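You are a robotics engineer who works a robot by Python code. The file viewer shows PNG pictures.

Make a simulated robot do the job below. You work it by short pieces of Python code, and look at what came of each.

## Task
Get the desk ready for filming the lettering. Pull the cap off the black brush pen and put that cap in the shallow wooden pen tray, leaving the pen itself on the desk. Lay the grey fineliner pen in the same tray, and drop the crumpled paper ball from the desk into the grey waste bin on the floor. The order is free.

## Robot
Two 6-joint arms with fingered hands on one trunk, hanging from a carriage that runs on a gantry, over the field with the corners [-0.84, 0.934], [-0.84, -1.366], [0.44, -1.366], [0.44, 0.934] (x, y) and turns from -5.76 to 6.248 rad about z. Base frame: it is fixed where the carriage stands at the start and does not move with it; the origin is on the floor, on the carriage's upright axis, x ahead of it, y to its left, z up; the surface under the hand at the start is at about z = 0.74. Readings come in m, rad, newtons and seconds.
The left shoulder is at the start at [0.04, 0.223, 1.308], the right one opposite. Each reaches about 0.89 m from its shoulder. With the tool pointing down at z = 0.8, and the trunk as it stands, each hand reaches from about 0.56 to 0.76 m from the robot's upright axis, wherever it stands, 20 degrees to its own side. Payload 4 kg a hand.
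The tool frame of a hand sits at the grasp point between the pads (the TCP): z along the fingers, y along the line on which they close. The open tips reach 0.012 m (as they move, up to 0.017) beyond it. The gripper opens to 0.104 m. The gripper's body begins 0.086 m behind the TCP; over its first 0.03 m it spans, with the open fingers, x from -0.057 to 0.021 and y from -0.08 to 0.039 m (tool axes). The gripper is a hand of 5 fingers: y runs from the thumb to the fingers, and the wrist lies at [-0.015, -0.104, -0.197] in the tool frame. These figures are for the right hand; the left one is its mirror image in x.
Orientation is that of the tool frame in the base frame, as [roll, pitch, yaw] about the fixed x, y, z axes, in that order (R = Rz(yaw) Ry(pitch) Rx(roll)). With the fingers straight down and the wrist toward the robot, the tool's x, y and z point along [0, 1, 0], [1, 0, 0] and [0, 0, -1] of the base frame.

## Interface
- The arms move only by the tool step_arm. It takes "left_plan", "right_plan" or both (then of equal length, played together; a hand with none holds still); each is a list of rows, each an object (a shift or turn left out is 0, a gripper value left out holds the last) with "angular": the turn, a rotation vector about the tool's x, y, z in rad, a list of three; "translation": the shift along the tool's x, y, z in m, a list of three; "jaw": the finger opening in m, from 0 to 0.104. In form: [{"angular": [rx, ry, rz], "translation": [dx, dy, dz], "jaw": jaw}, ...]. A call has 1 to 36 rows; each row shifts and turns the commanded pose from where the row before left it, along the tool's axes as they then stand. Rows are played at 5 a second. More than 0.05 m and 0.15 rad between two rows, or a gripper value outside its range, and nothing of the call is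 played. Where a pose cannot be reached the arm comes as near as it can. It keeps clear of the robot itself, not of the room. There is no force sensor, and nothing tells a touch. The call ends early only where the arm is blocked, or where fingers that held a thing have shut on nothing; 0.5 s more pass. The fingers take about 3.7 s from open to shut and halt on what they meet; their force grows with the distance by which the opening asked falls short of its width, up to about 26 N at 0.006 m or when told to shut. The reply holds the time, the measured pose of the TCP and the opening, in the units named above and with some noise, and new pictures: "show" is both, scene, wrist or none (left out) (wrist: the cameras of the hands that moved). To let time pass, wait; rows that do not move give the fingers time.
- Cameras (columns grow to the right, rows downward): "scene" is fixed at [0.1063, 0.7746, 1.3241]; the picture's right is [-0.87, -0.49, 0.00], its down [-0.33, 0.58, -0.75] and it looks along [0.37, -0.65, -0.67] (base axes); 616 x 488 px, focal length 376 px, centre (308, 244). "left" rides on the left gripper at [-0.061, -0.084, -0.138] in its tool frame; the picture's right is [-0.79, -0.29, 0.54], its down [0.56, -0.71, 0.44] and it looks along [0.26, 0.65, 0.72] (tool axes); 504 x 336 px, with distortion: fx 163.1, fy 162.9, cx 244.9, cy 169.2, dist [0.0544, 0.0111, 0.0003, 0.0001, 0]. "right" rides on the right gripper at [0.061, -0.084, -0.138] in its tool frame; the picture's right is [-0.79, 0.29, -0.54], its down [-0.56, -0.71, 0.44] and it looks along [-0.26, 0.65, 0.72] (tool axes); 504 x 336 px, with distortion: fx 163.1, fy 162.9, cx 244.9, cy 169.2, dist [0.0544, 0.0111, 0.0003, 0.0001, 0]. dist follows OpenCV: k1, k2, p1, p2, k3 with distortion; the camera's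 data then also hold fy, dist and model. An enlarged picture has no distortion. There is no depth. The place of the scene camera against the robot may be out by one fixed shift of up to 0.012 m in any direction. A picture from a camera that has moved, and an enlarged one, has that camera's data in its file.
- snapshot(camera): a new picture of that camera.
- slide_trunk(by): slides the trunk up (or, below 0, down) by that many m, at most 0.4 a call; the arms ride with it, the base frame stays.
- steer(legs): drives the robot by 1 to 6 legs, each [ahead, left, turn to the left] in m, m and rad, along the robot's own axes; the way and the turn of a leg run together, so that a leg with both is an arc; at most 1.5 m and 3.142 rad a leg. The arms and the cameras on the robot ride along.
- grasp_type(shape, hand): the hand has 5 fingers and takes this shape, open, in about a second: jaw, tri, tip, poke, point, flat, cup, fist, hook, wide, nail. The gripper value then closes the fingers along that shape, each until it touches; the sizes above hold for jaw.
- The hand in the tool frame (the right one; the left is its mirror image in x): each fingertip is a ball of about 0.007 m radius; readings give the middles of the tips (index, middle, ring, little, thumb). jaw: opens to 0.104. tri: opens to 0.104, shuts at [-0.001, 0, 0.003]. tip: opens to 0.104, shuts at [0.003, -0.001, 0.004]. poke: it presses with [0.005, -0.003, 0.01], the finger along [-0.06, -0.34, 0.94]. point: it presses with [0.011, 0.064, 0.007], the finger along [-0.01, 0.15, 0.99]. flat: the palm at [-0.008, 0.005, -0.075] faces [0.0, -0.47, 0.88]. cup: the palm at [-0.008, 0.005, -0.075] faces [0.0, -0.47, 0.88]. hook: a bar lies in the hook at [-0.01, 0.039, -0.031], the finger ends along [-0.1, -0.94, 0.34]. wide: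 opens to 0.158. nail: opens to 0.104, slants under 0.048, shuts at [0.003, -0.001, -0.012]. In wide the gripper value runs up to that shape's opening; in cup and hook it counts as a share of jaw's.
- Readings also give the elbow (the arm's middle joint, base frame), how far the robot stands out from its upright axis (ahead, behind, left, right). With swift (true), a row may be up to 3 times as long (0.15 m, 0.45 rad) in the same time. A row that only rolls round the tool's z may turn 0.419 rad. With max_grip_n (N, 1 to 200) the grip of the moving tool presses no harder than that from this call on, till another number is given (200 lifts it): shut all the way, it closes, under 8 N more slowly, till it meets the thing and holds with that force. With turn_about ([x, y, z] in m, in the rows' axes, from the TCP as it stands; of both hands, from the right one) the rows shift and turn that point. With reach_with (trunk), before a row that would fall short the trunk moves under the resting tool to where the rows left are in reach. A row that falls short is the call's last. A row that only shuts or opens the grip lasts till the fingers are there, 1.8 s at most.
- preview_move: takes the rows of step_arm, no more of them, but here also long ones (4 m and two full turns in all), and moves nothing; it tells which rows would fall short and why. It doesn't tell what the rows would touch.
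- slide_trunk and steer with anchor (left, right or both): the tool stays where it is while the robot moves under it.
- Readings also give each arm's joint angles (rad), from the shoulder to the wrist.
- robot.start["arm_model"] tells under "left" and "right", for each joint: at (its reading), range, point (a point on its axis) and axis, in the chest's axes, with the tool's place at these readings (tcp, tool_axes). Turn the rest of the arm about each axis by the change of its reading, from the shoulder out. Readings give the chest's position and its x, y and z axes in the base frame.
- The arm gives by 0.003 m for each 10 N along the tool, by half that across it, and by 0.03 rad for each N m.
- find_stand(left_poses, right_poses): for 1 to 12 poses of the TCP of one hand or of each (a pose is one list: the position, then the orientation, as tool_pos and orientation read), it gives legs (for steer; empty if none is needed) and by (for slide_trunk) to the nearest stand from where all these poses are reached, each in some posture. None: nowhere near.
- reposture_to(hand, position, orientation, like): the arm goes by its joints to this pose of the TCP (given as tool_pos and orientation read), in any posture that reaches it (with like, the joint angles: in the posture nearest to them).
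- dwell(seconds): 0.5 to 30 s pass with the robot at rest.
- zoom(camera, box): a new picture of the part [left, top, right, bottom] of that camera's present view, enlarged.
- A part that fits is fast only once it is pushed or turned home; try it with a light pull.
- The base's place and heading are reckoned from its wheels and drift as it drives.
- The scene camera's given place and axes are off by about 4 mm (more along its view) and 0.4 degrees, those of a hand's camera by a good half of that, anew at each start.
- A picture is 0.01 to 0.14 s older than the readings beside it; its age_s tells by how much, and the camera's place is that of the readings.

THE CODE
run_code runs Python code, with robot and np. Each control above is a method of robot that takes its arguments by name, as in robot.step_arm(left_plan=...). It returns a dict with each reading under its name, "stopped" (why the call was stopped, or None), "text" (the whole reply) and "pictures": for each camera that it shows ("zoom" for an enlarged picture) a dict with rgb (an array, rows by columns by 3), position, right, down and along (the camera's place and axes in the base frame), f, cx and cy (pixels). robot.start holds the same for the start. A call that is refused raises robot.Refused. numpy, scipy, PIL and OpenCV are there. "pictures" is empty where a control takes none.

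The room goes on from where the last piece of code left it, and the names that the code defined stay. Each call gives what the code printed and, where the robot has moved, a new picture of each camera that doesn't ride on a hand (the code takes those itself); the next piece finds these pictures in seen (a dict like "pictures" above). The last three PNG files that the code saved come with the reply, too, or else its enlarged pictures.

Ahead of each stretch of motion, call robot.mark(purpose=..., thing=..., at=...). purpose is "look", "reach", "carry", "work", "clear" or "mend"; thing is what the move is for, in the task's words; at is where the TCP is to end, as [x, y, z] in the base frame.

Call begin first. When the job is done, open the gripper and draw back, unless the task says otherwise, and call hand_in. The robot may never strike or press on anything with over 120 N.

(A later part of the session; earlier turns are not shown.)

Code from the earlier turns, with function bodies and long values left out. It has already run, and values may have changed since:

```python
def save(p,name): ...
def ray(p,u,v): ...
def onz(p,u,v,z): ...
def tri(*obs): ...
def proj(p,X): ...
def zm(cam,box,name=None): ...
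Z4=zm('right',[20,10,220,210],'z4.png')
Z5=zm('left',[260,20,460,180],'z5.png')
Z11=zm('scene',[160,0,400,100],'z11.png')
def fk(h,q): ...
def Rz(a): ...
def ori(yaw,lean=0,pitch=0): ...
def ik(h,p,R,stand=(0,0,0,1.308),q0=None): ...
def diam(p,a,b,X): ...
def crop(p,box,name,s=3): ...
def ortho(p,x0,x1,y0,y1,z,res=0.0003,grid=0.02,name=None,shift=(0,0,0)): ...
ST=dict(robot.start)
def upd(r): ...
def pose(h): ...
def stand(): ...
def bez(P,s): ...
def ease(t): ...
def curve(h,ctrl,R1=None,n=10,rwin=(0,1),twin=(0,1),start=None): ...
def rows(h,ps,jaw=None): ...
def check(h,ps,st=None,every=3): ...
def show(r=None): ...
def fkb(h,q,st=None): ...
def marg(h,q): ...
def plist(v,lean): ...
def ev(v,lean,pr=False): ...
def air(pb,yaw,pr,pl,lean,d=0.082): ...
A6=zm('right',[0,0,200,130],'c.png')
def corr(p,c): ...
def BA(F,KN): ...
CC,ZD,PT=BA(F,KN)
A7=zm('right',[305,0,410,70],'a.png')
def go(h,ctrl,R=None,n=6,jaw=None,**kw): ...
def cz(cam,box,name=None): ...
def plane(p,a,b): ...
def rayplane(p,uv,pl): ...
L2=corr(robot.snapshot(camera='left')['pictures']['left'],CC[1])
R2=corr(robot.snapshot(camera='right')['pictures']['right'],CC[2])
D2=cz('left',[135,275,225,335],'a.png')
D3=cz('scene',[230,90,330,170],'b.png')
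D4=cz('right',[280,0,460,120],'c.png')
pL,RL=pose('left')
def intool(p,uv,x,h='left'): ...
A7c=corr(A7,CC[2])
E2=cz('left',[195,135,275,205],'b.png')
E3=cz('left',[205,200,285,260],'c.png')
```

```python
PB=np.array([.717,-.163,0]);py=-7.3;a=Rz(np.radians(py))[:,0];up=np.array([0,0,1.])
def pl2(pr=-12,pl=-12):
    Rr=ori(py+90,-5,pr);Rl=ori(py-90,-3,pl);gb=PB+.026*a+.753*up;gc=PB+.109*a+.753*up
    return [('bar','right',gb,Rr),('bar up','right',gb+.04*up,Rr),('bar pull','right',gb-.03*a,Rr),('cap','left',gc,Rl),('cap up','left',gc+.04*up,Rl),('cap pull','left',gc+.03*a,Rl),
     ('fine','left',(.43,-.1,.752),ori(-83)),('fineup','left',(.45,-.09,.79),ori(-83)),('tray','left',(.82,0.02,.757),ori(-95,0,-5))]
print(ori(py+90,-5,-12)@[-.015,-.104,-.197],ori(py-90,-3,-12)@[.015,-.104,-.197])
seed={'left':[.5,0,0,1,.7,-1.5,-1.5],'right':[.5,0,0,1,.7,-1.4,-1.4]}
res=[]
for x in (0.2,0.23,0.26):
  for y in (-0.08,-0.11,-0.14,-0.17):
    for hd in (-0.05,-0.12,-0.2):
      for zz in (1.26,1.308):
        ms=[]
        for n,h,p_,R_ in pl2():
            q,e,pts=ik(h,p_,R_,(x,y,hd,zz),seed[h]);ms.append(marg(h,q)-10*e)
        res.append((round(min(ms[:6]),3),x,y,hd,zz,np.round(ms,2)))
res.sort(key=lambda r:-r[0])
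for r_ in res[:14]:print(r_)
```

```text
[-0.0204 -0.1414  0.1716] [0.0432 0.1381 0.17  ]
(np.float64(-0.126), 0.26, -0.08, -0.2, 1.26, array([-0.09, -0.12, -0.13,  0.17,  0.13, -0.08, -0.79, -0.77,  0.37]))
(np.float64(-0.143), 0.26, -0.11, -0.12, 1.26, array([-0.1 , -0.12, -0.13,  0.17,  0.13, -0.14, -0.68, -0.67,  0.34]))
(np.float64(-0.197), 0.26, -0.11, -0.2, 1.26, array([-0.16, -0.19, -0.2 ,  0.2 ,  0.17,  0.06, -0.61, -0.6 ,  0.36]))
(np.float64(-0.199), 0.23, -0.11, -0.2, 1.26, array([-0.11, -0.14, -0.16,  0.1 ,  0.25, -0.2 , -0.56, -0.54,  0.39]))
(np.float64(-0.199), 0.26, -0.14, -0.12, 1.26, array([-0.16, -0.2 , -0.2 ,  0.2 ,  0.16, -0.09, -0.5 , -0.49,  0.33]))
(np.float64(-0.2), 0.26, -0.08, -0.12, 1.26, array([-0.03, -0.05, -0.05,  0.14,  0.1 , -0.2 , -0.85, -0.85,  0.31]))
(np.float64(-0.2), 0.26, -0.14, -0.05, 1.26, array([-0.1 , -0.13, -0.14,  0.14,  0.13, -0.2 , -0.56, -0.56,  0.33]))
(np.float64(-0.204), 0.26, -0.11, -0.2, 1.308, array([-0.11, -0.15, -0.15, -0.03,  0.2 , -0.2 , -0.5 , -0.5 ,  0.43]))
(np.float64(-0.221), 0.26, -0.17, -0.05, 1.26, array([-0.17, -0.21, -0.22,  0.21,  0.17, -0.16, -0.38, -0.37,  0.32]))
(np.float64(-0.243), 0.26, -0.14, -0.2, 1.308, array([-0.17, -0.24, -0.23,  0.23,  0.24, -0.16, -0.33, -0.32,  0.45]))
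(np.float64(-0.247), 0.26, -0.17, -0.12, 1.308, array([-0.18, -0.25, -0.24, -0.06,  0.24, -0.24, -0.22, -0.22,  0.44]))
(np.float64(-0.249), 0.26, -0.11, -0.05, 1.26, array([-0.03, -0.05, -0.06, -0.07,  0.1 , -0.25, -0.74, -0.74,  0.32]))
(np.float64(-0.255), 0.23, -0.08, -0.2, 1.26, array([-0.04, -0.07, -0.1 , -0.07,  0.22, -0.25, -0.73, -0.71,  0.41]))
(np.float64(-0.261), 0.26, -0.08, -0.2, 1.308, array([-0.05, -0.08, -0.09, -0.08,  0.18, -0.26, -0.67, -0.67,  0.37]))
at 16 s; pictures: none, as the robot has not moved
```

```python
T1=np.array([0.23,-0.25,-0.22,1.308]);U=np.array(stand())
for s in np.linspace(0,1,5):
    st=U*(1-s)+T1*s;q,e,pts=ik('left',*pose('left'),st,ST['left_joint angles']);print(s,q.round(2),round(e,4),pts[3].round(2),pts[5].round(2))
for n,h,p_,R_ in[('pick','left',(.818,-.176,.752),ori(-97)),('pickup','left',(.81,-.175,.80),ori(-97)),('fine','left',(.44,-.1,.752),ori(-83)),('fineup','left',(.45,-.09,.81),ori(-83)),('tray','left',(.82,0,.755),ori(-100)),('ball','left',(.553,-.114,.76),ori(-80)),('orig','left',(.5,-.205,.752),ori(-100))]:
    q,e,pts=ik(h,p_,R_,T1,seed[h]);print('  ',n,q.round(2),round(marg(h,q)-10*e,2),pts[1].round(2),pts[3].round(2),pts[5].round(2))
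Sc=corr(seen['scene'],CC[0])
for n,uv in[('bottle',(371,77)),('bowl',(365,84)),('sponge',(336,89)),('stamp',(399,81)),('reader',(333,78)),('lamp2',(428,68))]:print(n,onz(Sc,*uv,.741))
```

```text
0.0 [ 0.23 -0.05  0.    1.63  1.37 -1.68 -1.18] 0.0 [0.21 0.15 0.98] [0.53 0.16 0.98]
0.25 [ 0.06  0.18  0.    1.83  1.58 -1.58 -1.14] 0.0 [0.21 0.18 0.97] [0.53 0.16 0.98]
0.5 [-0.13  0.48  0.    1.96  1.83 -1.39 -1.21] 0.0 [0.22 0.22 1.  ] [0.53 0.16 0.98]
0.75 [-0.38  0.85  0.    2.02  2.18 -1.13 -1.45] 0.0 [0.25 0.28 1.09] [0.53 0.16 0.98]
1.0 [-0.7   1.25  0.    1.98  2.71 -0.96 -1.98] 0.0 [0.34 0.29 1.2 ] [0.53 0.16 0.98]
   pick [ 0.62  0.06  0.    0.86  0.7  -1.46 -1.58] 0.37 [ 0.32 -0.04  1.31] [ 0.54 -0.07  1.05] [ 0.85 -0.07  0.95]
   pickup [ 0.53  0.06  0.    1.15  0.7  -1.62 -1.44] 0.34 [ 0.32 -0.04  1.31] [ 0.52 -0.06  1.03] [ 0.84 -0.07  1.  ]
   fine [-0.7   0.12  0.    2.24  0.7  -1.29 -1.26] 0.28 [ 0.32 -0.04  1.31] [0.13 0.04 1.03] [0.44 0.01 0.95]
   fineup [-0.73  0.25  0.    2.42  0.75 -1.34 -1.08] 0.1 [ 0.32 -0.04  1.31] [0.14 0.09 1.04] [0.45 0.02 1.01]
   tray [ 0.69  0.35  0.    0.64  0.9  -1.55 -1.88] 0.29 [ 0.32 -0.04  1.31] [0.57 0.02 1.08] [0.85 0.1  0.95]
   ball [-0.38  0.14  0.    2.09  0.71 -1.41 -1.12] 0.34 [ 0.32 -0.04  1.31] [0.23 0.03 0.98] [ 0.55 -0.01  0.96]
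   orig [-0.34 -0.28  0.    2.03  0.38 -1.69 -1.57] -0.08 [ 0.32 -0.04  1.31] [ 0.22 -0.12  0.99] [ 0.53 -0.1   0.95]
bottle [ 0.7266 -0.9179  0.741 ]
bowl [ 0.7152 -0.8211  0.741 ]
sponge [ 0.7988 -0.7054  0.741 ]
stamp [ 0.5985 -0.9295  0.741 ]
reader [ 0.871 -0.822  0.741]
lamp2 [ 0.5372 -1.1696  0.741 ]
at 16 s; pictures: none, as the robot has not moved
```

```python
robot.mark(purpose='reach',thing='grey fineliner pen',at=[0.41,-0.1025,0.752])
r=upd(robot.steer(legs=[[0.186,-0.178,-0.217]]));show()
L3=corr(robot.snapshot(camera='left')['pictures']['left'],CC[1]);R3=corr(robot.snapshot(camera='right')['pictures']['right'],CC[2]);save(L3,'a.png');save(R3,'b.png')
for n in('frear','fjoint','ftip','pencil','P1','P2'):print(n,proj(R3,PT[n]))
D5=cz('scene',[225,105,295,160],'c.png')
```

```text
stopped None t 18.4 stand (0.2254, -0.2523, -0.213, 1.3076)
left [0.6581, -0.3431, 0.9114] [2.398, 0.105, -0.253] w 0.0367 [0.234, -0.052, 0.0, 1.634, 1.363, -1.681, -1.183]
right [0.5751, -0.369, 0.8572] [2.579, -0.142, 2.719] w 0.0 [-0.106, -0.056, 0.0, 1.963, 1.133, -1.552, -1.105]
frear [  2.3414 122.4788]
fjoint [ 90.7267 140.4739]
ftip [130.1858 148.5099]
pencil [149.5526 147.3956]
P1 [164.9113 140.5194]
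P2 [ 50.4086 104.2155]
at 18 s; pictures: scene, a.png, b.png, c.png
```

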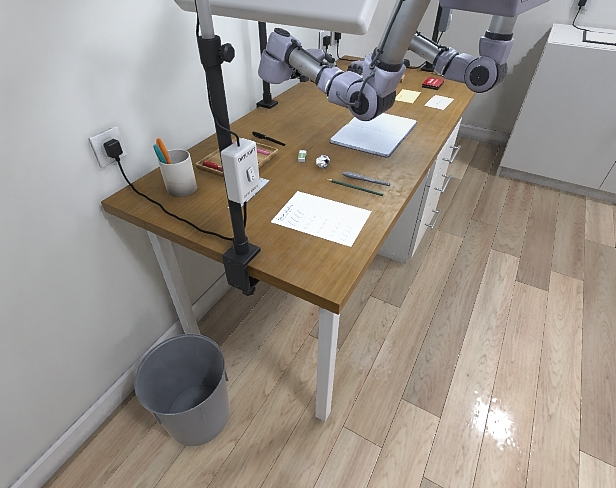

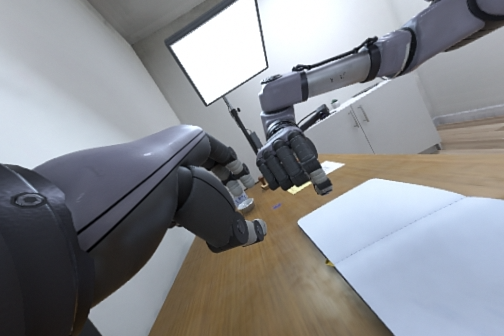

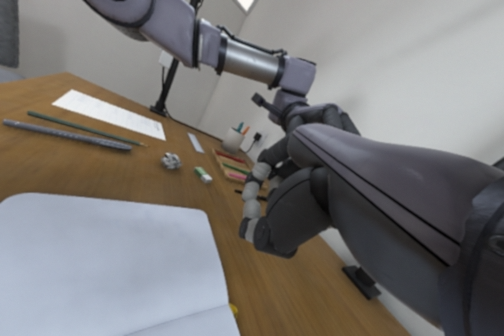

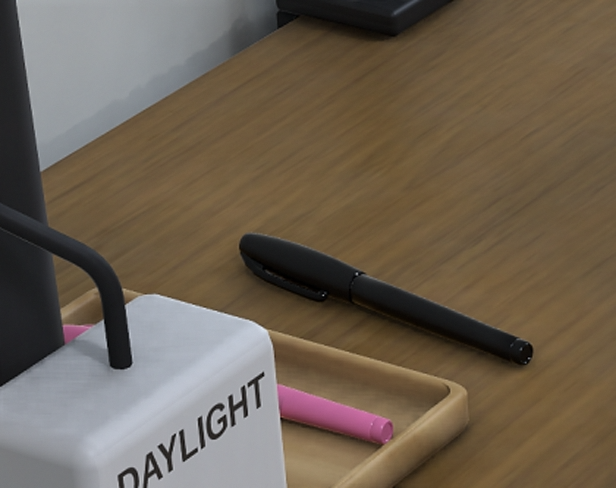

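```python
c=curve('left',[(.60,-.17,.90),(.41,-.10,.83),(.408,-.103,.772)],ori(-83),15,rwin=(0.05,.9));check('left',c,every=2)
tx=robot.preview_move(left_plan=rows('left',c))['text'];print(tx)
if tx.startswith('every row'):
    r=upd(robot.step_arm(left_plan=rows('left',c,0.024)));show();print(ST['left_fingertips'])
    L4=corr(robot.snapshot(camera='left')['pictures']['left'],CC[1]);save(L4,'a.png')
    F1=cz('left',[195,150,345,250],'b.png');F2=cz('right',[0,85,150,185],'c.png')
    for n in('frear','fjoint','ftip','pencil'):print(n,proj(F1,PT[n]),proj(F2,PT[n]))
    p,R=pose('left')
    for i in(0,1,4):X=p+R@np.array(ST['left_fingertips'][i]);print(proj(F1,X),proj(F2,X))
```

```text
left 1 [ 0.651 -0.325  0.91 ] q [ 0.2  -0.02  0.    1.69  1.38 -1.68 -1.16] e 0.0 elb [ 0.41 -0.07  0.98] wr [ 0.72 -0.13  0.99]
left 3 [ 0.629 -0.28   0.904] q [ 0.09  0.07  0.    1.87  1.36 -1.67 -1.08] e 0.0 elb [ 0.38 -0.03  0.97] wr [ 0.69 -0.09  1.  ]
left 5 [ 0.588 -0.224  0.891] q [-0.09  0.18  0.    2.1   1.29 -1.63 -1.01] e 0.0 elb [0.32 0.02 0.97] wr [ 0.63 -0.05  1.02]
left 7 [ 0.533 -0.172  0.869] q [-0.33  0.27  0.    2.3   1.14 -1.54 -0.98] e 0.0 elb [0.25 0.06 0.98] wr [ 0.56 -0.02  1.03]
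left 9 [ 0.475 -0.133  0.84 ] q [-0.58  0.24  0.    2.42  0.91 -1.47 -1.04] e 0.0 elb [0.18 0.07 1.01] wr [ 0.49 -0.    1.02]
left 11 [ 0.428 -0.11   0.806] q [-0.75  0.14  0.    2.42  0.72 -1.39 -1.17] e 0.0 elb [0.12 0.05 1.04] wr [0.43 0.   1.  ]
left 13 [ 0.409 -0.103  0.777] q [-0.79  0.09  0.    2.35  0.68 -1.32 -1.25] e 0.0 elb [0.1  0.04 1.05] wr [0.41 0.   0.97]
left 14 [ 0.408 -0.103  0.772] q [-0.79  0.09  0.    2.33  0.68 -1.31 -1.27] e 0.0 elb [0.1  0.03 1.05] wr [0.41 0.   0.97]
 max step 0.04 0.096
every row is in reach
left fingertips at the last pose, as now bent (base frame): [[0.404, -0.129, 0.766], [0.422, -0.127, 0.766], [0.434, -0.093, 0.825], [0.449, -0.088, 0.832], [0.406, -0.077, 0.767]]
stopped None t 21.7 stand (0.2256, -0.2528, -0.213, 1.3076)
left [0.4085, -0.1045, 0.7702] [3.139, 0.004, 0.12] w 0.0259 [-0.796, 0.105, 0.0, 2.327, 0.689, -1.297, -1.264]
right [0.5754, -0.3692, 0.8572] [2.579, -0.142, 2.719] w 0.0 [-0.106, -0.056, 0.0, 1.963, 1.133, -1.552, -1.105]
[[-0.0075, 0.0191, 0.0045], [0.0101, 0.0188, 0.0037], [0.0256, -0.0067, -0.0548], [0.042, -0.0101, -0.0604], [-0.0003, -0.0201, 0.0034]]
frear [402.0753  93.1296] [ 45.6237 136.7815]
fjoint [189.1714 219.6403] [277.4549 184.8514]
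ftip [ 62.8487 291.7416] [396.9162 209.5049]
pencil [  5.0265 459.3763] [458.6629 205.2566]
[190.9822 120.0353] [225.4493 157.6811]
[148.7835 147.3506] [272.5718 167.7027]
[211.3202 236.5053] [257.1374 132.4973]
at 22 s; pictures: scene, a.png, b.png, c.png
```

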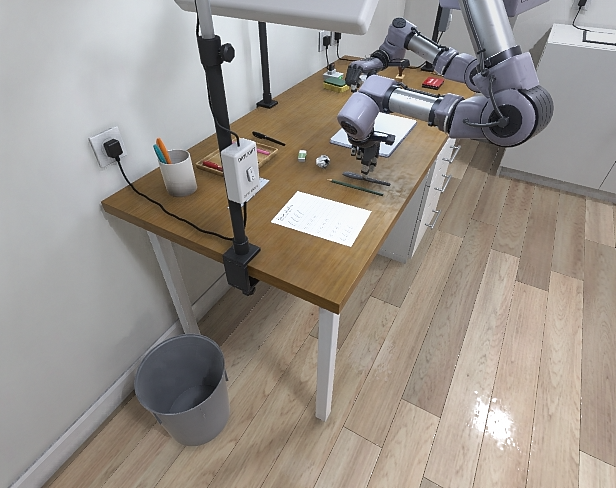

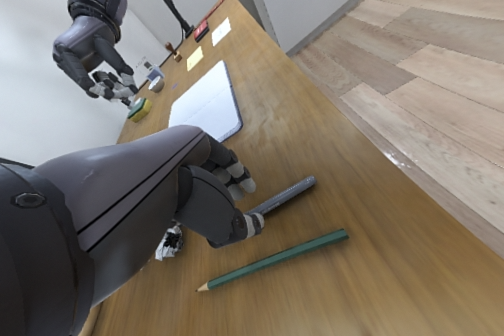

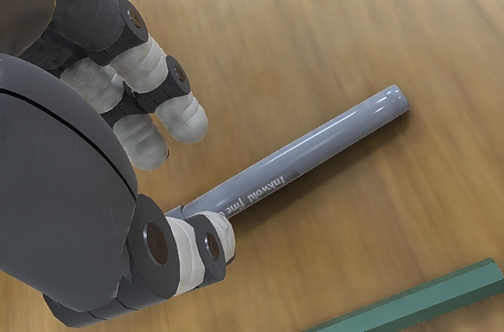

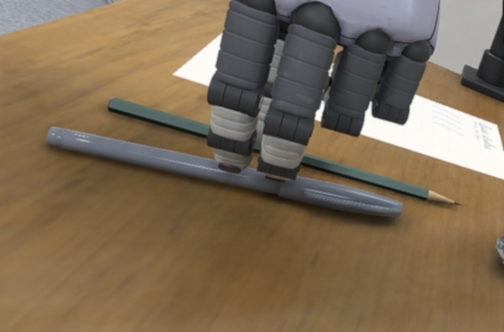

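```python
fr=tri((F1,401,97),(F2,49,137));fj=tri((F1,188,222),(F2,282,184));print(fr,fj,onz(F1,401,97,.7453),onz(F1,250,186,.747))
g=onz(F1,401,97,.7453);a=onz(F1,250,186,.747)-g;a/=np.linalg.norm(a);g=g+.067*a;print(g,np.degrees(np.arctan2(a[1],a[0])))
r=go('left',[(g[0],g[1]-.0005,.7518)],ori(-83),4);show();print(ST['left_fingertips'])
F1=cz('left',[205,150,305,220],'b.png');F2=cz('right',[30,115,120,175],'c.png')
```

```text
(array([ 0.3421, -0.1104,  0.7443]), [4.510228900483291e-05, 4.510228900476053e-05]) (array([ 0.4227, -0.1001,  0.7476]), [0.0006630143072426063, 0.0006630143072426861]) [ 0.3421 -0.1099  0.7453] [ 0.3969 -0.1031  0.747 ]
[ 0.4086 -0.1016  0.7474] 7.142812519203468
stopped None t 23.0 stand (0.2256, -0.2528, -0.213, 1.3076)
left [0.4081, -0.1011, 0.7524] [-3.141, -0.006, 0.12] w 0.0259 [-0.785, 0.105, 0.0, 2.265, 0.695, -1.253, -1.3]
right [0.5753, -0.3693, 0.8572] [2.579, -0.142, 2.719] w 0.0 [-0.106, -0.056, 0.0, 1.963, 1.133, -1.552, -1.105]
[[-0.0075, 0.0191, 0.0045], [0.0101, 0.0188, 0.0037], [0.0256, -0.0067, -0.0548], [0.042, -0.0101, -0.0604], [-0.0003, -0.0201, 0.0034]]
at 23 s; pictures: scene, b.png, c.png
```

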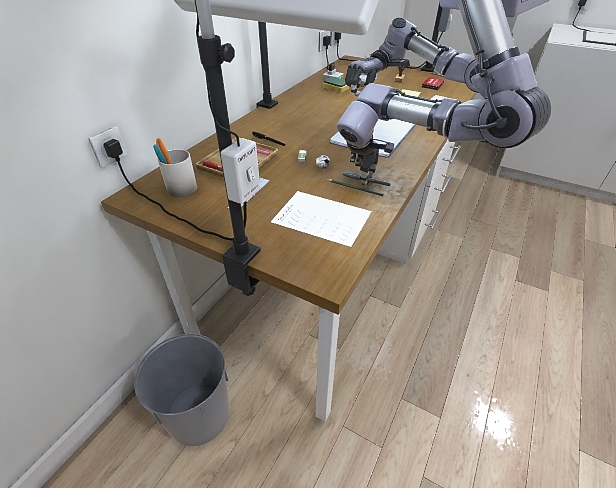

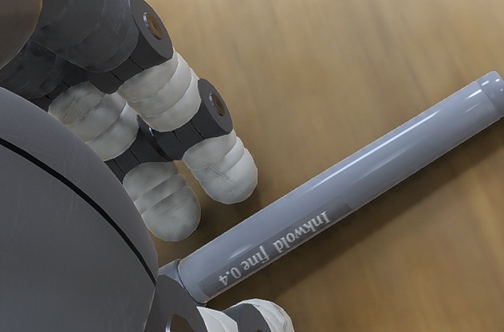

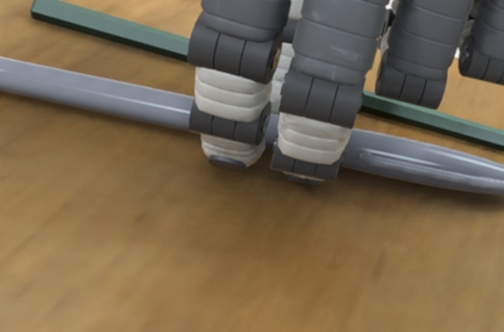

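```python
r=upd(robot.step_arm(left_plan=[{'translation':[0,.0007,.0013]},{'jaw':0.0}],max_grip_n=4));show();print(ST['left_fingertips'])
F1=cz('left',[215,145,325,225],'b.png');F2=cz('right',[0,100,140,175],'c.png')
```

```text
stopped None t 24.9 stand (0.2256, -0.2528, -0.213, 1.3076)
left [0.4095, -0.1025, 0.7517] [-3.142, -0.005, 0.12] w 0.0066 [-0.782, 0.101, 0.0, 2.265, 0.691, -1.257, -1.302]
right [0.5754, -0.3692, 0.8572] [2.579, -0.142, 2.719] w 0.0 [-0.106, -0.056, 0.0, 1.963, 1.133, -1.552, -1.105]
[[-0.0061, 0.0092, 0.0045], [0.0106, 0.0091, 0.0042], [0.0261, -0.0077, -0.0603], [0.0418, -0.01, -0.065], [0.0002, -0.0128, 0.0027]]
at 25 s; pictures: scene, b.png, c.png
```

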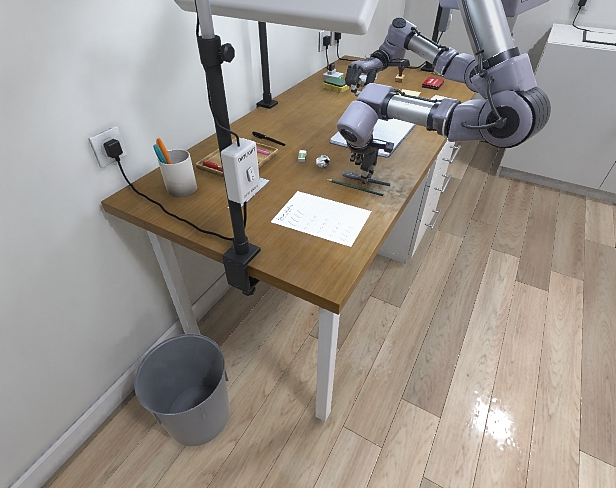

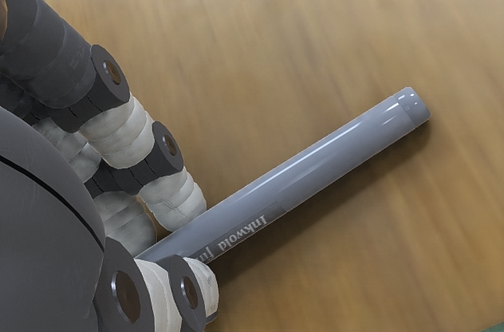

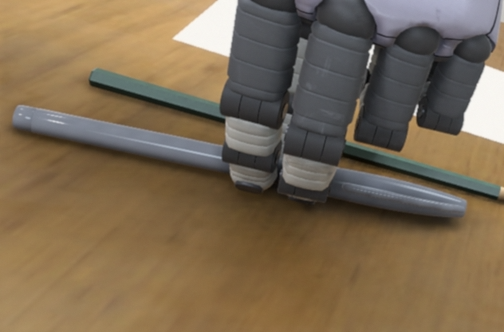

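```python
robot.mark(purpose='carry',thing='grey fineliner pen',at=[0.787,0.0,0.757])
def edges(p,cols=(260,330,400)):
    im=np.asarray(p['rgb']).astype(float);m=(im[...,0]-im[...,2])<8;out=[]
    for c in cols:
        w=np.where(m[:,c-2:c+3].mean(1)>.5)[0];out.append((int(w.min()),int(w.max())) if len(w) else None)
    return out
print(edges(F1))
for k in range(2):
    r=upd(robot.step_arm(left_plan=[{'translation':[0,0,-.0015]}]*3));print(ST['time_s'],ST['stopped'],ST['left_tool_pos'],ST['left_width'],ST['left_fingertips'])
    F1b=cz('left',[215,145,325,225],'b%d.png'%k);print(edges(F1b))
    if ST['stopped']:break
F2=cz('right',[0,100,140,175],'c.png')
```

```text
[(177, 226), (134, 182), (91, 136)]
25.8 None [0.409, -0.102, 0.7548] 0.0064 [[-0.0061, 0.0092, 0.0045], [0.0106, 0.0091, 0.0042], [0.0277, -0.0049, -0.0613], [0.0426, -0.0094, -0.0683], [0.0002, -0.0128, 0.0027]]
[(174, 225), (129, 178), (83, 129)]
26.7 None [0.41, -0.1024, 0.7605] 0.0064 [[-0.0061, 0.0092, 0.0045], [0.0106, 0.0091, 0.0042], [0.0277, -0.0049, -0.0613], [0.0426, -0.0094, -0.0683], [0.0002, -0.0128, 0.0027]]
[(174, 225), (129, 177), (83, 128)]
at 27 s; pictures: scene, b0.png, b1.png, c.png
```

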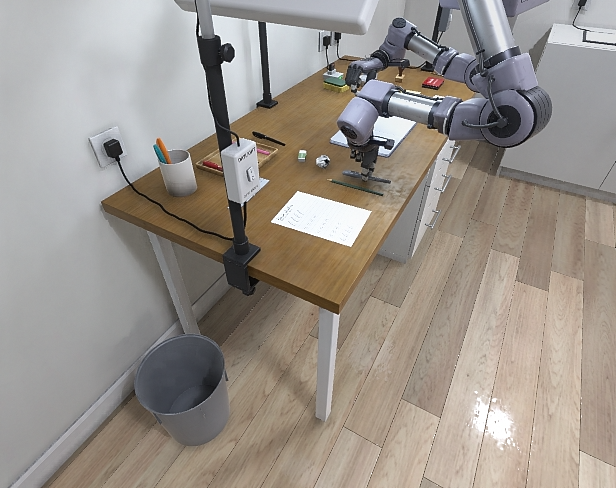

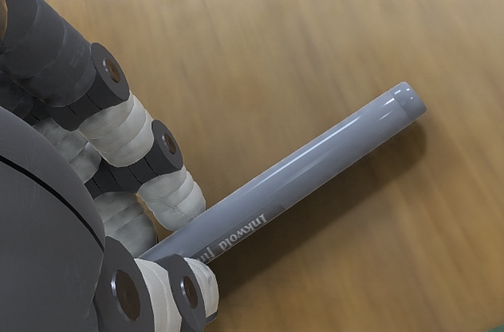

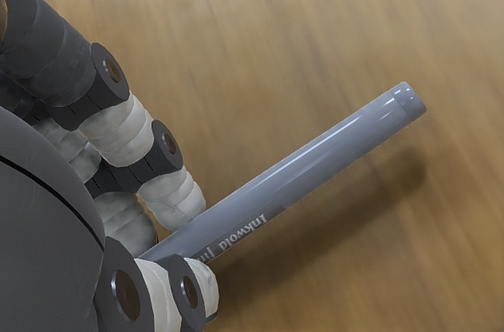

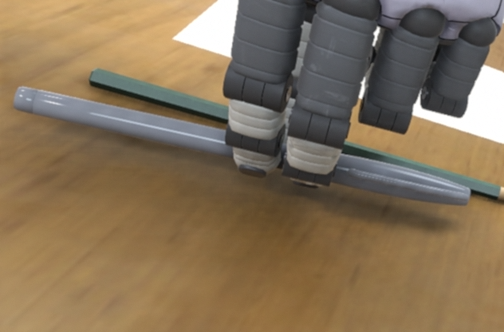

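```python
Z5c=corr(Z5,CC[1]);Z4c=corr(Z4,CC[2])
for n,a_,b_ in [('far-y',(258,66),(356,131)),('near-y',(399,117),(294,181)),('near+y',(180,264),(128,68)),('far+y',(106,181),(238,39)),('green tip',(208,113),(314,106)),('green end',(276,192),(225,130)),('red tip',(123,175),(250,52)),('red end',(190,248),(154,79))]:
    print(n,tri((Z5c,*a_),(Z4c,*b_)))
robot.mark(purpose='carry',thing='grey fineliner pen',at=[0.787,0.027,0.757])
c=curve('left',[(.42,-.08,.83),(.60,.02,.82),(.77,.027,.82),(.786,.027,.783)],ori(-87),16,rwin=(0.1,.9));check('left',c,every=2)
tx=robot.preview_move(left_plan=rows('left',c))['text'];print(tx)
if tx.startswith('every row'):
    r=upd(robot.step_arm(left_plan=rows('left',c)));show();print(ST['left_fingertips'])
    F1b=cz('left',[215,145,325,225]);print(edges(F1b))
    G1=cz('left',[150,100,380,300],'a.png');G2=cz('right',[195,120,275,190],'b.png');G3=cz('scene',[190,115,290,195],'c.png')
```

```text
far-y (array([ 0.8682, -0.1141,  0.7538]), [0.0002220921075191567, 0.0002220921075192523])
near-y (array([ 0.7114, -0.1136,  0.7553]), [0.00034304840661115684, 0.0003430484066110959])
near+y (array([0.7098, 0.0793, 0.7552]), [0.001796497174490104, 0.0017964971744902998])
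far+y (array([0.8654, 0.0787, 0.757 ]), [0.0001370591294993711, 0.00013705912949919376])
green tip (array([ 0.8562, -0.0479,  0.7527]), [0.0005677930197789717, 0.000567793019778933])
green end (array([ 0.719 , -0.0197,  0.7517]), [0.0005534597462942926, 0.0005534597462941408])
red tip (array([0.8623, 0.0591, 0.7527]), [0.0010839501888418345, 0.001083950188841765])
red end (array([0.7204, 0.0628, 0.7521]), [0.0014606806257929327, 0.0014606806257927616])
left 1 [ 0.416 -0.095  0.776] q [-0.79  0.16  0.    2.34  0.71 -1.29 -1.23] e 0.0 elb [0.11 0.06 1.05] wr [0.42 0.01 0.97]
left 3 [ 0.451 -0.072  0.799] q [-0.74  0.38  0.    2.37  0.83 -1.24 -1.06] e 0.0 elb [0.15 0.12 1.05] wr [0.45 0.03 1.  ]
left 5 [ 0.511 -0.042  0.812] q [-0.62  0.64  0.    2.3   1.02 -1.16 -0.96] e 0.0 elb [0.22 0.19 1.07] wr [0.52 0.06 1.01]
left 7 [ 0.585 -0.015  0.816] q [-0.4   0.74  0.    2.13  1.2  -1.21 -1.  ] e 0.0 elb [0.29 0.2  1.06] wr [0.59 0.09 1.01]
left 9 [0.66  0.007 0.815] q [-0.14  0.68  0.    1.87  1.25 -1.37 -1.13] e 0.0 elb [0.35 0.17 1.04] wr [0.67 0.11 1.01]
left 11 [0.726 0.021 0.808] q [ 0.12  0.59  0.    1.59  1.2  -1.51 -1.27] e 0.0 elb [0.41 0.13 1.03] wr [0.74 0.13 1.01]
left 13 [0.773 0.026 0.795] q [ 0.31  0.51  0.    1.32  1.12 -1.55 -1.41] e 0.0 elb [0.46 0.1  1.03] wr [0.78 0.13 0.99]
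left 15 [0.786 0.027 0.783] q [ 0.38  0.48  0.    1.19  1.09 -1.54 -1.48] e 0.0 elb [0.48 0.08 1.03] wr [0.8  0.13 0.98]
 max step 0.04 0.008
every row is in reach
left fingertips at the last pose, as now bent (base frame): [[0.779, 0.02, 0.779], [0.795, 0.02, 0.779], [0.811, 0.035, 0.845], [0.826, 0.04, 0.851], [0.784, 0.042, 0.78]]
stopped None t 30.7 stand (0.2256, -0.2528, -0.213, 1.3075)
left [0.7842, 0.0271, 0.7829] [-3.139, -0.001, 0.053] w 0.0081 [0.361, 0.49, 0.0, 1.201, 1.096, -1.536, -1.475]
right [0.5753, -0.3693, 0.8572] [2.579, -0.142, 2.719] w 0.0 [-0.106, -0.056, 0.0, 1.963, 1.134, -1.552, -1.105]
[[-0.0061, 0.0092, 0.0045], [0.0106, 0.0091, 0.0042], [0.0277, -0.0049, -0.0613], [0.0426, -0.0094, -0.0683], [0.0002, -0.0128, 0.0027]]
[(58, 222), (30, 172), (77, 122)]
at 31 s; pictures: scene, a.png, b.png, c.png
```

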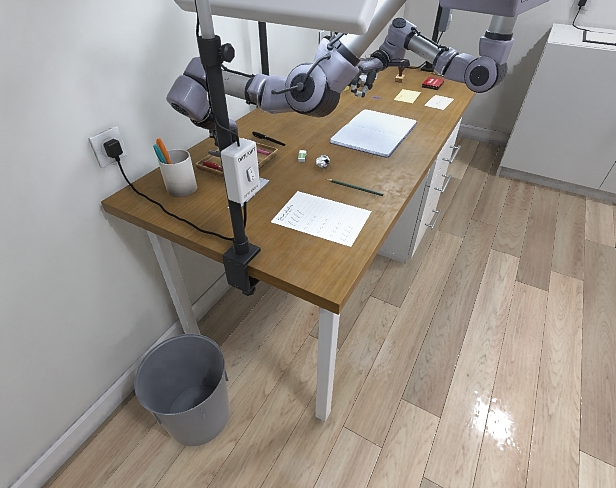

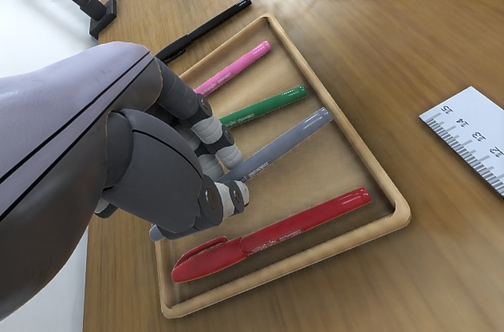

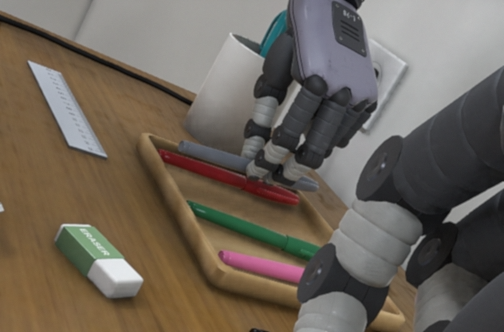

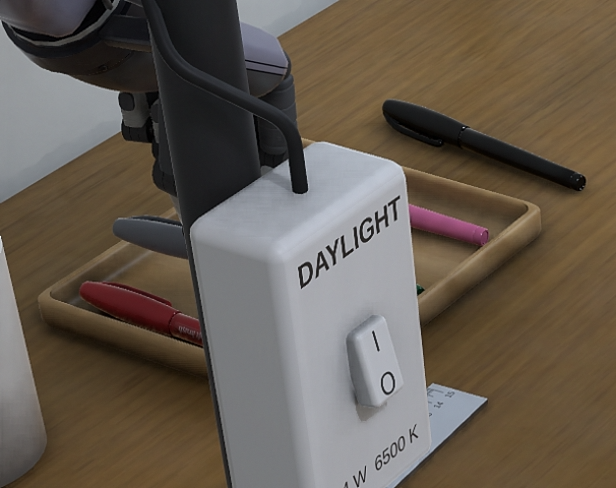

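```python
print('rear',tri((G1,328,112),(G2,181,148)),'tip',tri((G1,153,235),(G2,319,187),(G3,114,228)))
print('red',tri((G1,368,195),(G2,160,155)),tri((G1,174,276),(G2,299,199),(G3,81,290)))
ortho(G1,.69,.89,-.13,.10,.756,res=.0003,grid=.01,name='a.png')
save(F1b,'b.png')
```

```text
rear (array([0.7178, 0.0213, 0.7752]), [0.0006933418412701736, 0.0006933418412701511]) tip (array([0.8552, 0.0372, 0.7787]), [0.002829450596180001, 0.003106111118018687, 0.00028749057662662384])
red (array([0.7246, 0.0632, 0.7502]), [0.0014840032025709592, 0.0014840032025709852]) (array([0.8609, 0.0603, 0.7551]), [0.0023545312097819843, 0.002541665772613504, 0.00042731113078741734])
at 31 s; pictures: a.png, b.png
```

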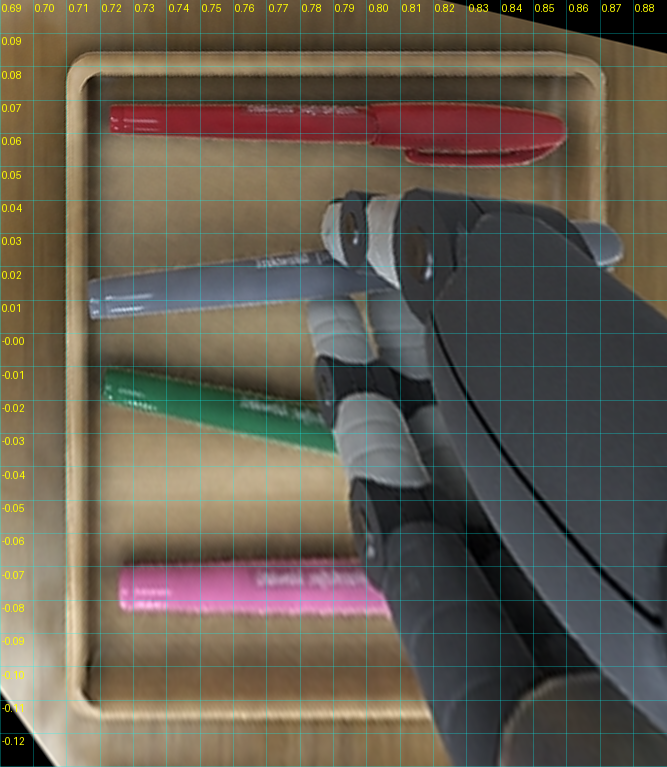

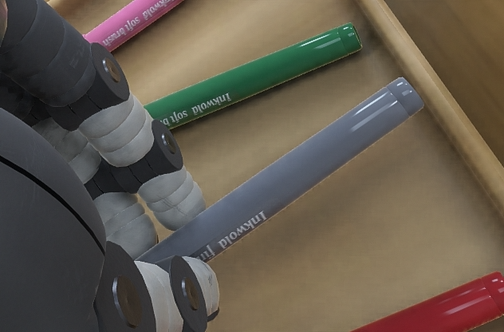

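```python
r=go('left',[(.7885,.026,.772),(.7887,.026,.757)],None,5);show()
F1b=cz('left',[215,145,325,225],'a.png');G1=cz('left',[150,100,380,300],'b.png')
```

```text
stopped None t 32.0 stand (0.2256, -0.2528, -0.213, 1.3076)
left [0.7891, 0.0284, 0.7581] [-3.141, -0.001, 0.053] w 0.0081 [0.407, 0.456, 0.0, 1.065, 1.063, -1.494, -1.56]
right [0.5754, -0.3692, 0.8572] [2.579, -0.142, 2.719] w 0.0 [-0.106, -0.056, 0.0, 1.963, 1.133, -1.552, -1.105]
at 32 s; pictures: scene, a.png, b.png
```

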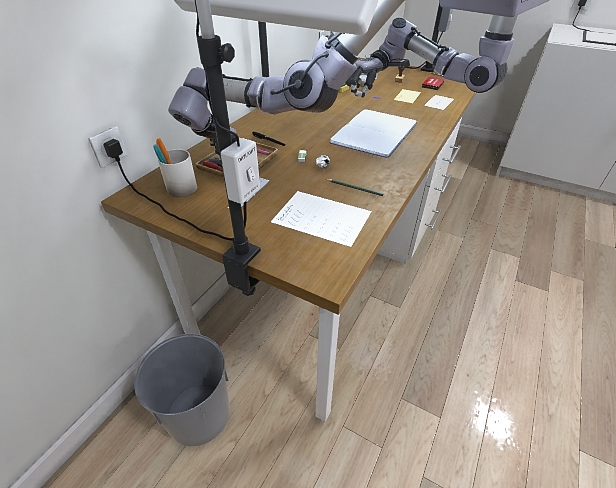

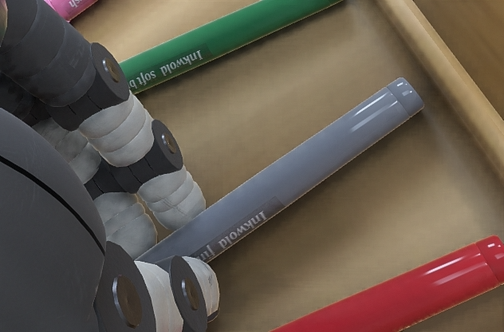

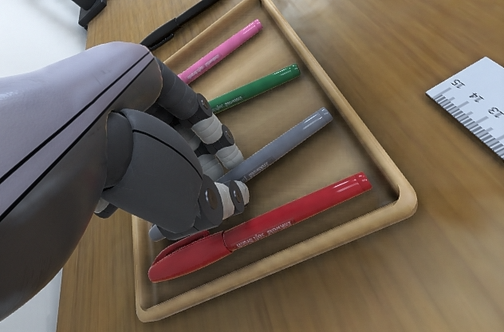

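```python
r=upd(robot.step_arm(left_plan=[{'translation':[0,.001,.0012]},{'translation':[0,.0007,.001]}]));print(ST['left_tool_pos'])
robot.mark(purpose='clear',thing='grey fineliner pen',at=[0.79,0.02,0.80])
r=upd(robot.step_arm(left_plan=[{'jaw':0.018}]));show()
robot.mark(purpose='mend',thing='black brush pen',at=[0.823,-0.176,0.752])
r=upd(robot.grasp_type(shape='tri',hand='right'))
c=curve('left',[(.789,.027,.83),(.80,-.06,.82),(.823,-.176,.83),(.823,-.176,.776)],ori(-96.5),15,rwin=(0.2,.9));check('left',c,every=3)
jl=[0.018]*4+[0.032]*11
r=upd(robot.step_arm(left_plan=rows('left',c,jl),right_plan=[{'jaw':0.028}]*15));show();print(ST['left_fingertips'],ST['right_fingertips'])
H1=cz('left',[195,140,365,255],'a.png');H2=cz('scene',[190,115,300,195],'b.png');H3=cz('right',[195,130,305,230],'c.png')
```

```text
[0.7889, 0.0269, 0.7555]
stopped None t 34.2 stand (0.2256, -0.2527, -0.213, 1.3076)
left [0.7889, 0.0269, 0.7556] [-3.139, -0.001, 0.053] w 0.0195 [0.41, 0.452, 0.0, 1.059, 1.058, -1.492, -1.562]
right [0.5756, -0.3689, 0.8573] [2.579, -0.142, 2.719] w 0.0 [-0.106, -0.056, 0.0, 1.963, 1.133, -1.552, -1.105]
left 2 [0.79  0.022 0.781] q [ 0.39  0.46  0.    1.17  1.07 -1.54 -1.48] e 0.0 elb [0.49 0.08 1.03] wr [0.8  0.13 0.98]
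left 5 [ 0.797 -0.03   0.814] q [ 0.41  0.38  0.    1.31  0.99 -1.62 -1.37] e 0.0 elb [0.49 0.05 1.03] wr [0.81 0.07 1.01]
left 8 [ 0.81  -0.105  0.817] q [ 0.49  0.21  0.    1.25  0.84 -1.66 -1.39] e 0.0 elb [ 0.51 -0.01  1.03] wr [ 0.83 -0.    1.01]
left 11 [ 0.821 -0.165  0.799] q [ 0.59  0.09  0.    1.06  0.72 -1.59 -1.47] e 0.0 elb [ 0.53 -0.06  1.04] wr [ 0.85 -0.06  1.  ]
left 14 [ 0.823 -0.176  0.776] q [ 0.63  0.06  0.    0.92  0.69 -1.52 -1.53] e 0.0 elb [ 0.54 -0.07  1.05] wr [ 0.85 -0.07  0.97]
 max step 0.026 0.024
stopped None t 38.6 stand (0.2256, -0.2528, -0.213, 1.3076)
left [0.8236, -0.1768, 0.7766] [-3.136, 0.0, -0.112] w 0.0313 [0.62, 0.063, 0.0, 0.937, 0.691, -1.522, -1.525]
right [0.5754, -0.3692, 0.8572] [2.579, -0.142, 2.719] w 0.0282 [-0.106, -0.056, 0.0, 1.963, 1.133, -1.552, -1.105]
[[-0.0083, 0.0233, 0.0044], [0.0101, 0.0231, 0.0042], [0.0261, -0.0071, -0.0554], [0.0422, -0.009, -0.062], [0.0003, -0.0245, 0.0026]] [[0.0073, 0.0223, 0.0035], [-0.0096, 0.0213, 0.0041], [-0.0258, -0.0067, -0.0558], [-0.0416, -0.0097, -0.0608], [0.0012, -0.0223, 0.0031]]
at 39 s; pictures: scene, a.png, b.png, c.png
```

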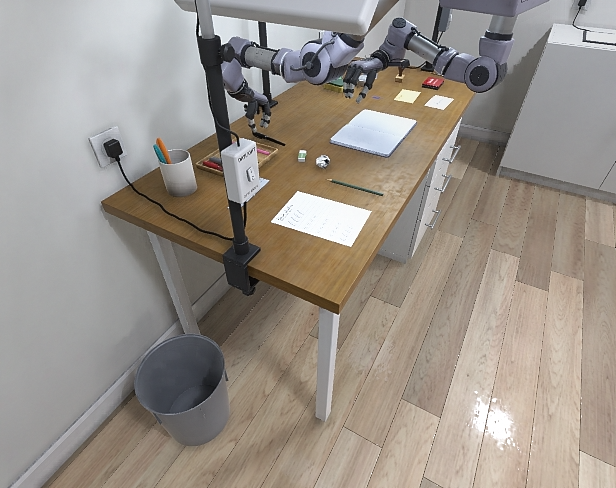

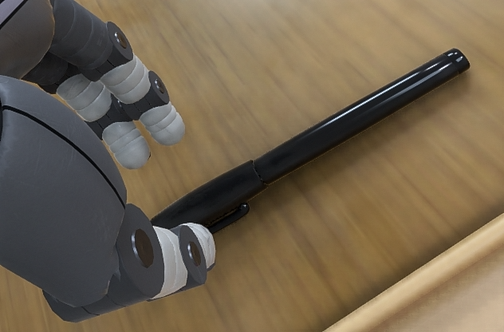

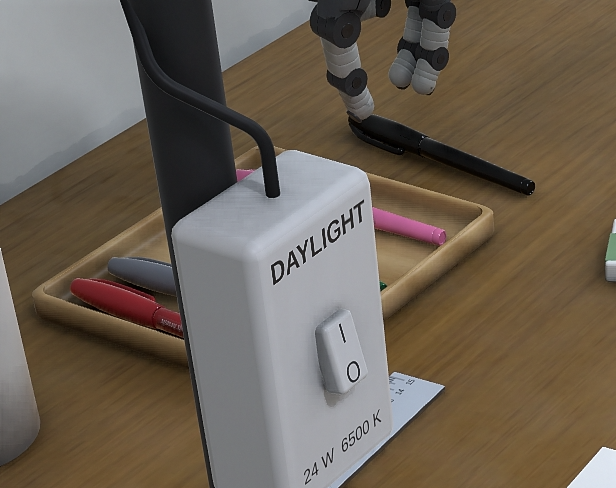

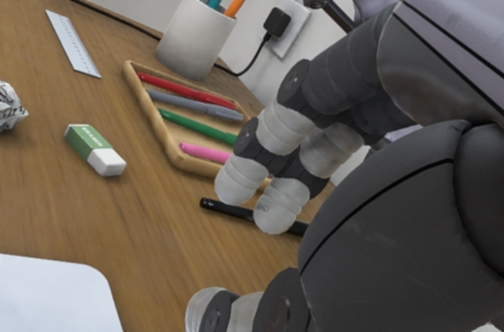

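```python
br=onz(H1,461,59,.7447);bj=onz(H1,261,172,.7472);print(br,bj,np.linalg.norm(bj-br),tri((H1,461,59),(H3,201,203)),tri((H1,461,59),(H2,531,187)))
a=(bj-br)/np.linalg.norm(bj-br);yaw=np.degrees(np.arctan2(a[1],a[0]));g=bj+.024*a;print(yaw,g)
Rg=ori(yaw-90);tgt=g+Rg[:,1]*.001;tgt[2]=.7513
r=go('left',[tgt+[0,0,.012],tgt],Rg,5);show();print(tgt,ST['left_fingertips'])
H1=cz('left',[205,150,305,230],'a.png');H2=cz('scene',[240,115,290,155],'b.png')
```

```text
[ 0.7181 -0.1612  0.7447] [ 0.7962 -0.1708  0.7472] 0.07870470525210611 (array([ 0.7189, -0.1621,  0.7443]), [0.0011314140540627064, 0.0011314140540627834]) (array([ 0.7173, -0.1621,  0.7466]), [0.0020078390941808875, 0.002007839094181121])
-7.052217592688226 [ 0.82   -0.1738  0.748 ]
stopped None t 40.1 stand (0.2256, -0.2528, -0.213, 1.3076)
left [0.8211, -0.175, 0.752] [3.14, -0.004, -0.122] w 0.0317 [0.642, 0.066, 0.0, 0.817, 0.707, -1.45, -1.602]
right [0.5754, -0.3692, 0.8572] [2.579, -0.142, 2.719] w 0.0282 [-0.106, -0.056, 0.0, 1.963, 1.133, -1.552, -1.107]
[ 0.8199 -0.1748  0.7513] [[-0.0083, 0.0233, 0.0044], [0.0101, 0.0231, 0.0042], [0.0261, -0.0071, -0.0554], [0.0422, -0.009, -0.062], [-0.0007, -0.0241, 0.0032]]
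at 40 s; pictures: scene, a.png, b.png
```

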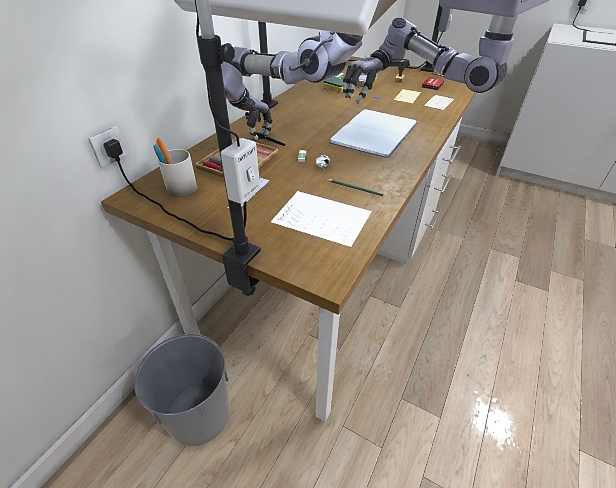

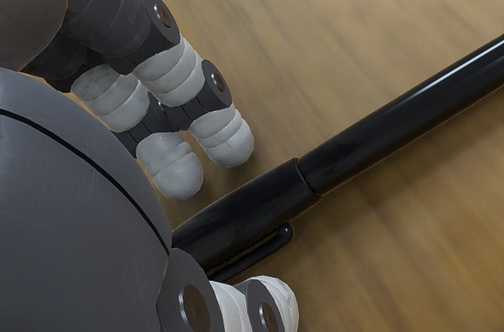

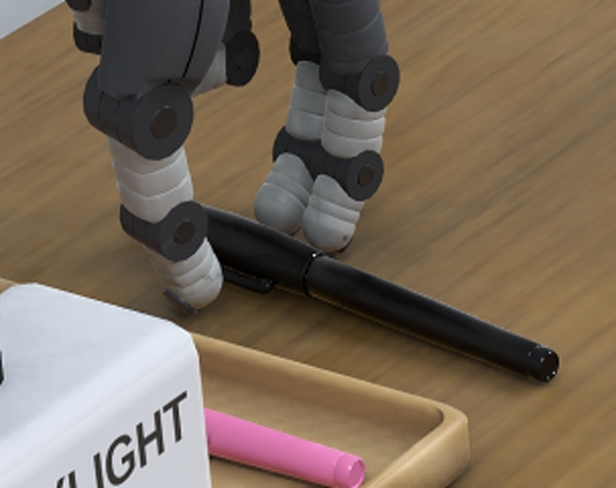

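```python
r=upd(robot.step_arm(left_plan=[{'jaw':0.0}],max_grip_n=5));show();print(ST['left_fingertips'])
BOXL=[205,125,365,232]
H1=cz('left',BOXL,'a.png')
if ST['left_width']>0.006 and ST['left_width']<0.018:
    r=upd(robot.step_arm(left_plan=[{'translation':[0,0,-d]} for d in(.002,.003,.003,.003)]));show();print(ST['left_fingertips'])
    H1b=cz('left',BOXL,'b.png');H2=cz('scene',[240,115,290,155],'c.png')
```

```text
stopped None t 42.0 stand (0.2256, -0.2527, -0.213, 1.3076)
left [0.8214, -0.1735, 0.752] [3.136, 0.002, -0.12] w 0.0097 [0.651, 0.068, 0.0, 0.801, 0.709, -1.45, -1.604]
right [0.577, -0.3681, 0.8571] [2.579, -0.142, 2.719] w 0.0282 [-0.106, -0.056, 0.0, 1.963, 1.133, -1.552, -1.105]
[[-0.0055, 0.0098, 0.0043], [0.0095, 0.0087, 0.0032], [0.0254, -0.0067, -0.0609], [0.0419, -0.0086, -0.0665], [0.0003, -0.0161, 0.0036]]
stopped None t 43.1 stand (0.2256, -0.2528, -0.213, 1.3075)
left [0.82, -0.1746, 0.7609] [3.133, 0.001, -0.122] w 0.0096 [0.634, 0.068, 0.0, 0.862, 0.71, -1.484, -1.576]
right [0.5767, -0.3685, 0.8572] [2.579, -0.142, 2.719] w 0.0282 [-0.106, -0.056, 0.0, 1.963, 1.133, -1.552, -1.105]
[[-0.0055, 0.0098, 0.0043], [0.0095, 0.0087, 0.0032], [0.0267, -0.0053, -0.0635], [0.0437, -0.0088, -0.0699], [0.0003, -0.0161, 0.0036]]
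at 43 s; pictures: scene, a.png, b.png, c.png
```

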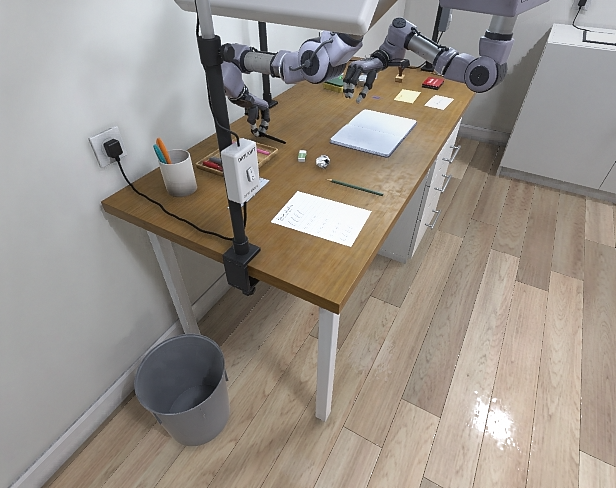

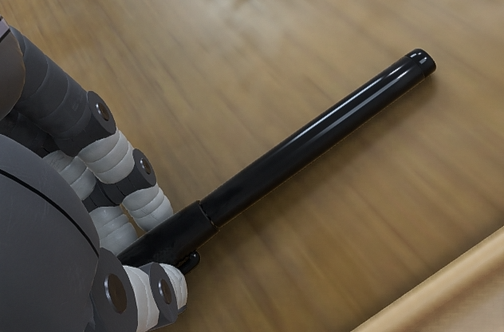

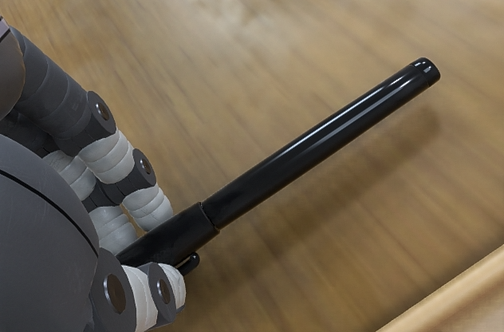

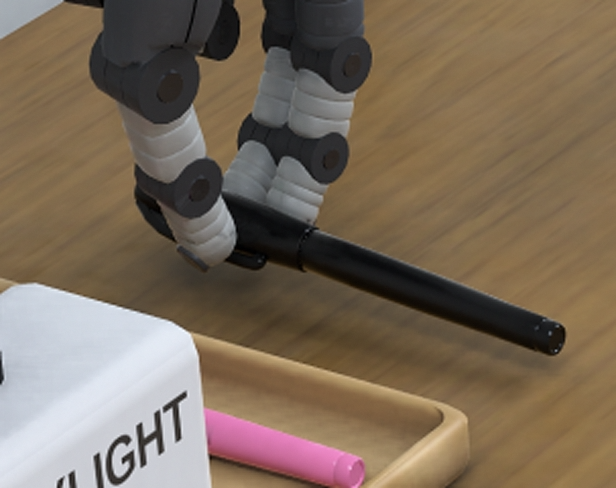

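```python
res=[]
for gx in(.70,.73,.76):
  for gy in(-.28,-.31,-.34):
    for yaw in(-7,-14):
      for pl_,pr_ in[(-30,-40),(-38,-38),(-25,-45),(-35,-45)]:
        a=Rz(np.radians(yaw))[:,0];G=np.array([gx,gy,.79])
        Rl=ori(yaw-90,0,pl_);Rr=ori(yaw+90,-8,pr_);gb=G-.08*a
        ms=[]
        for h,p_,R_ in[('left',G,Rl),('left',G+.04*a,Rl),('right',gb,Rr),('right',gb-.015*a,Rr)]:
            q,e,pts=ik(h,p_,R_,stand(),ST[h+'_joint angles']);ms.append(marg(h,q)-10*e)
        res.append((round(min(ms),3),gx,gy,yaw,pl_,pr_,np.round(ms,2)))
res.sort(key=lambda r:-r[0])
for r_ in res[:14]:print(r_)
Sc=corr(seen['scene'],CC[0])
for n,uv in[('purple',(377,98)),('nb1',(331,140)),('nb2',(365,108)),('nb3',(416,121)),('nb4',(388,155))]:print(n,onz(Sc,*uv,.748))
```

```text
(np.float64(0.141), 0.7, -0.34, -7, -35, -45, array([0.14, 0.2 , 0.14, 0.14]))
(np.float64(0.132), 0.73, -0.34, -7, -35, -45, array([0.19, 0.28, 0.13, 0.13]))
(np.float64(0.125), 0.76, -0.34, -7, -25, -45, array([0.18, 0.25, 0.13, 0.12]))
(np.float64(0.116), 0.73, -0.34, -7, -25, -45, array([0.12, 0.2 , 0.13, 0.13]))
(np.float64(0.106), 0.7, -0.34, -7, -30, -40, array([0.11, 0.16, 0.11, 0.11]))
(np.float64(0.106), 0.7, -0.34, -14, -35, -45, array([0.17, 0.25, 0.11, 0.11]))
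(np.float64(0.1), 0.73, -0.34, -7, -30, -40, array([0.15, 0.24, 0.1 , 0.1 ]))
(np.float64(0.099), 0.73, -0.34, -14, -25, -45, array([0.15, 0.24, 0.1 , 0.1 ]))
(np.float64(0.092), 0.7, -0.34, -7, -38, -38, array([0.16, 0.22, 0.09, 0.09]))
(np.float64(0.091), 0.7, -0.34, -14, -25, -45, array([0.09, 0.16, 0.11, 0.11]))
(np.float64(0.085), 0.73, -0.34, -7, -38, -38, array([0.21, 0.26, 0.09, 0.09]))
(np.float64(0.069), 0.7, -0.31, -7, -25, -45, array([0.13, 0.18, 0.07, 0.07]))
(np.float64(0.069), 0.7, -0.31, -7, -35, -45, array([0.2 , 0.25, 0.07, 0.07]))
(np.float64(0.067), 0.7, -0.34, -7, -25, -45, array([0.07, 0.13, 0.14, 0.14]))
purple [ 0.6041 -0.6781  0.748 ]
nb1 [ 0.6015 -0.2648  0.748 ]
nb2 [ 0.6068 -0.5622  0.748 ]
nb3 [ 0.4031 -0.5433  0.748 ]
nb4 [ 0.4038 -0.2612  0.748 ]
at 43 s; pictures: none, as the robot has not moved
```

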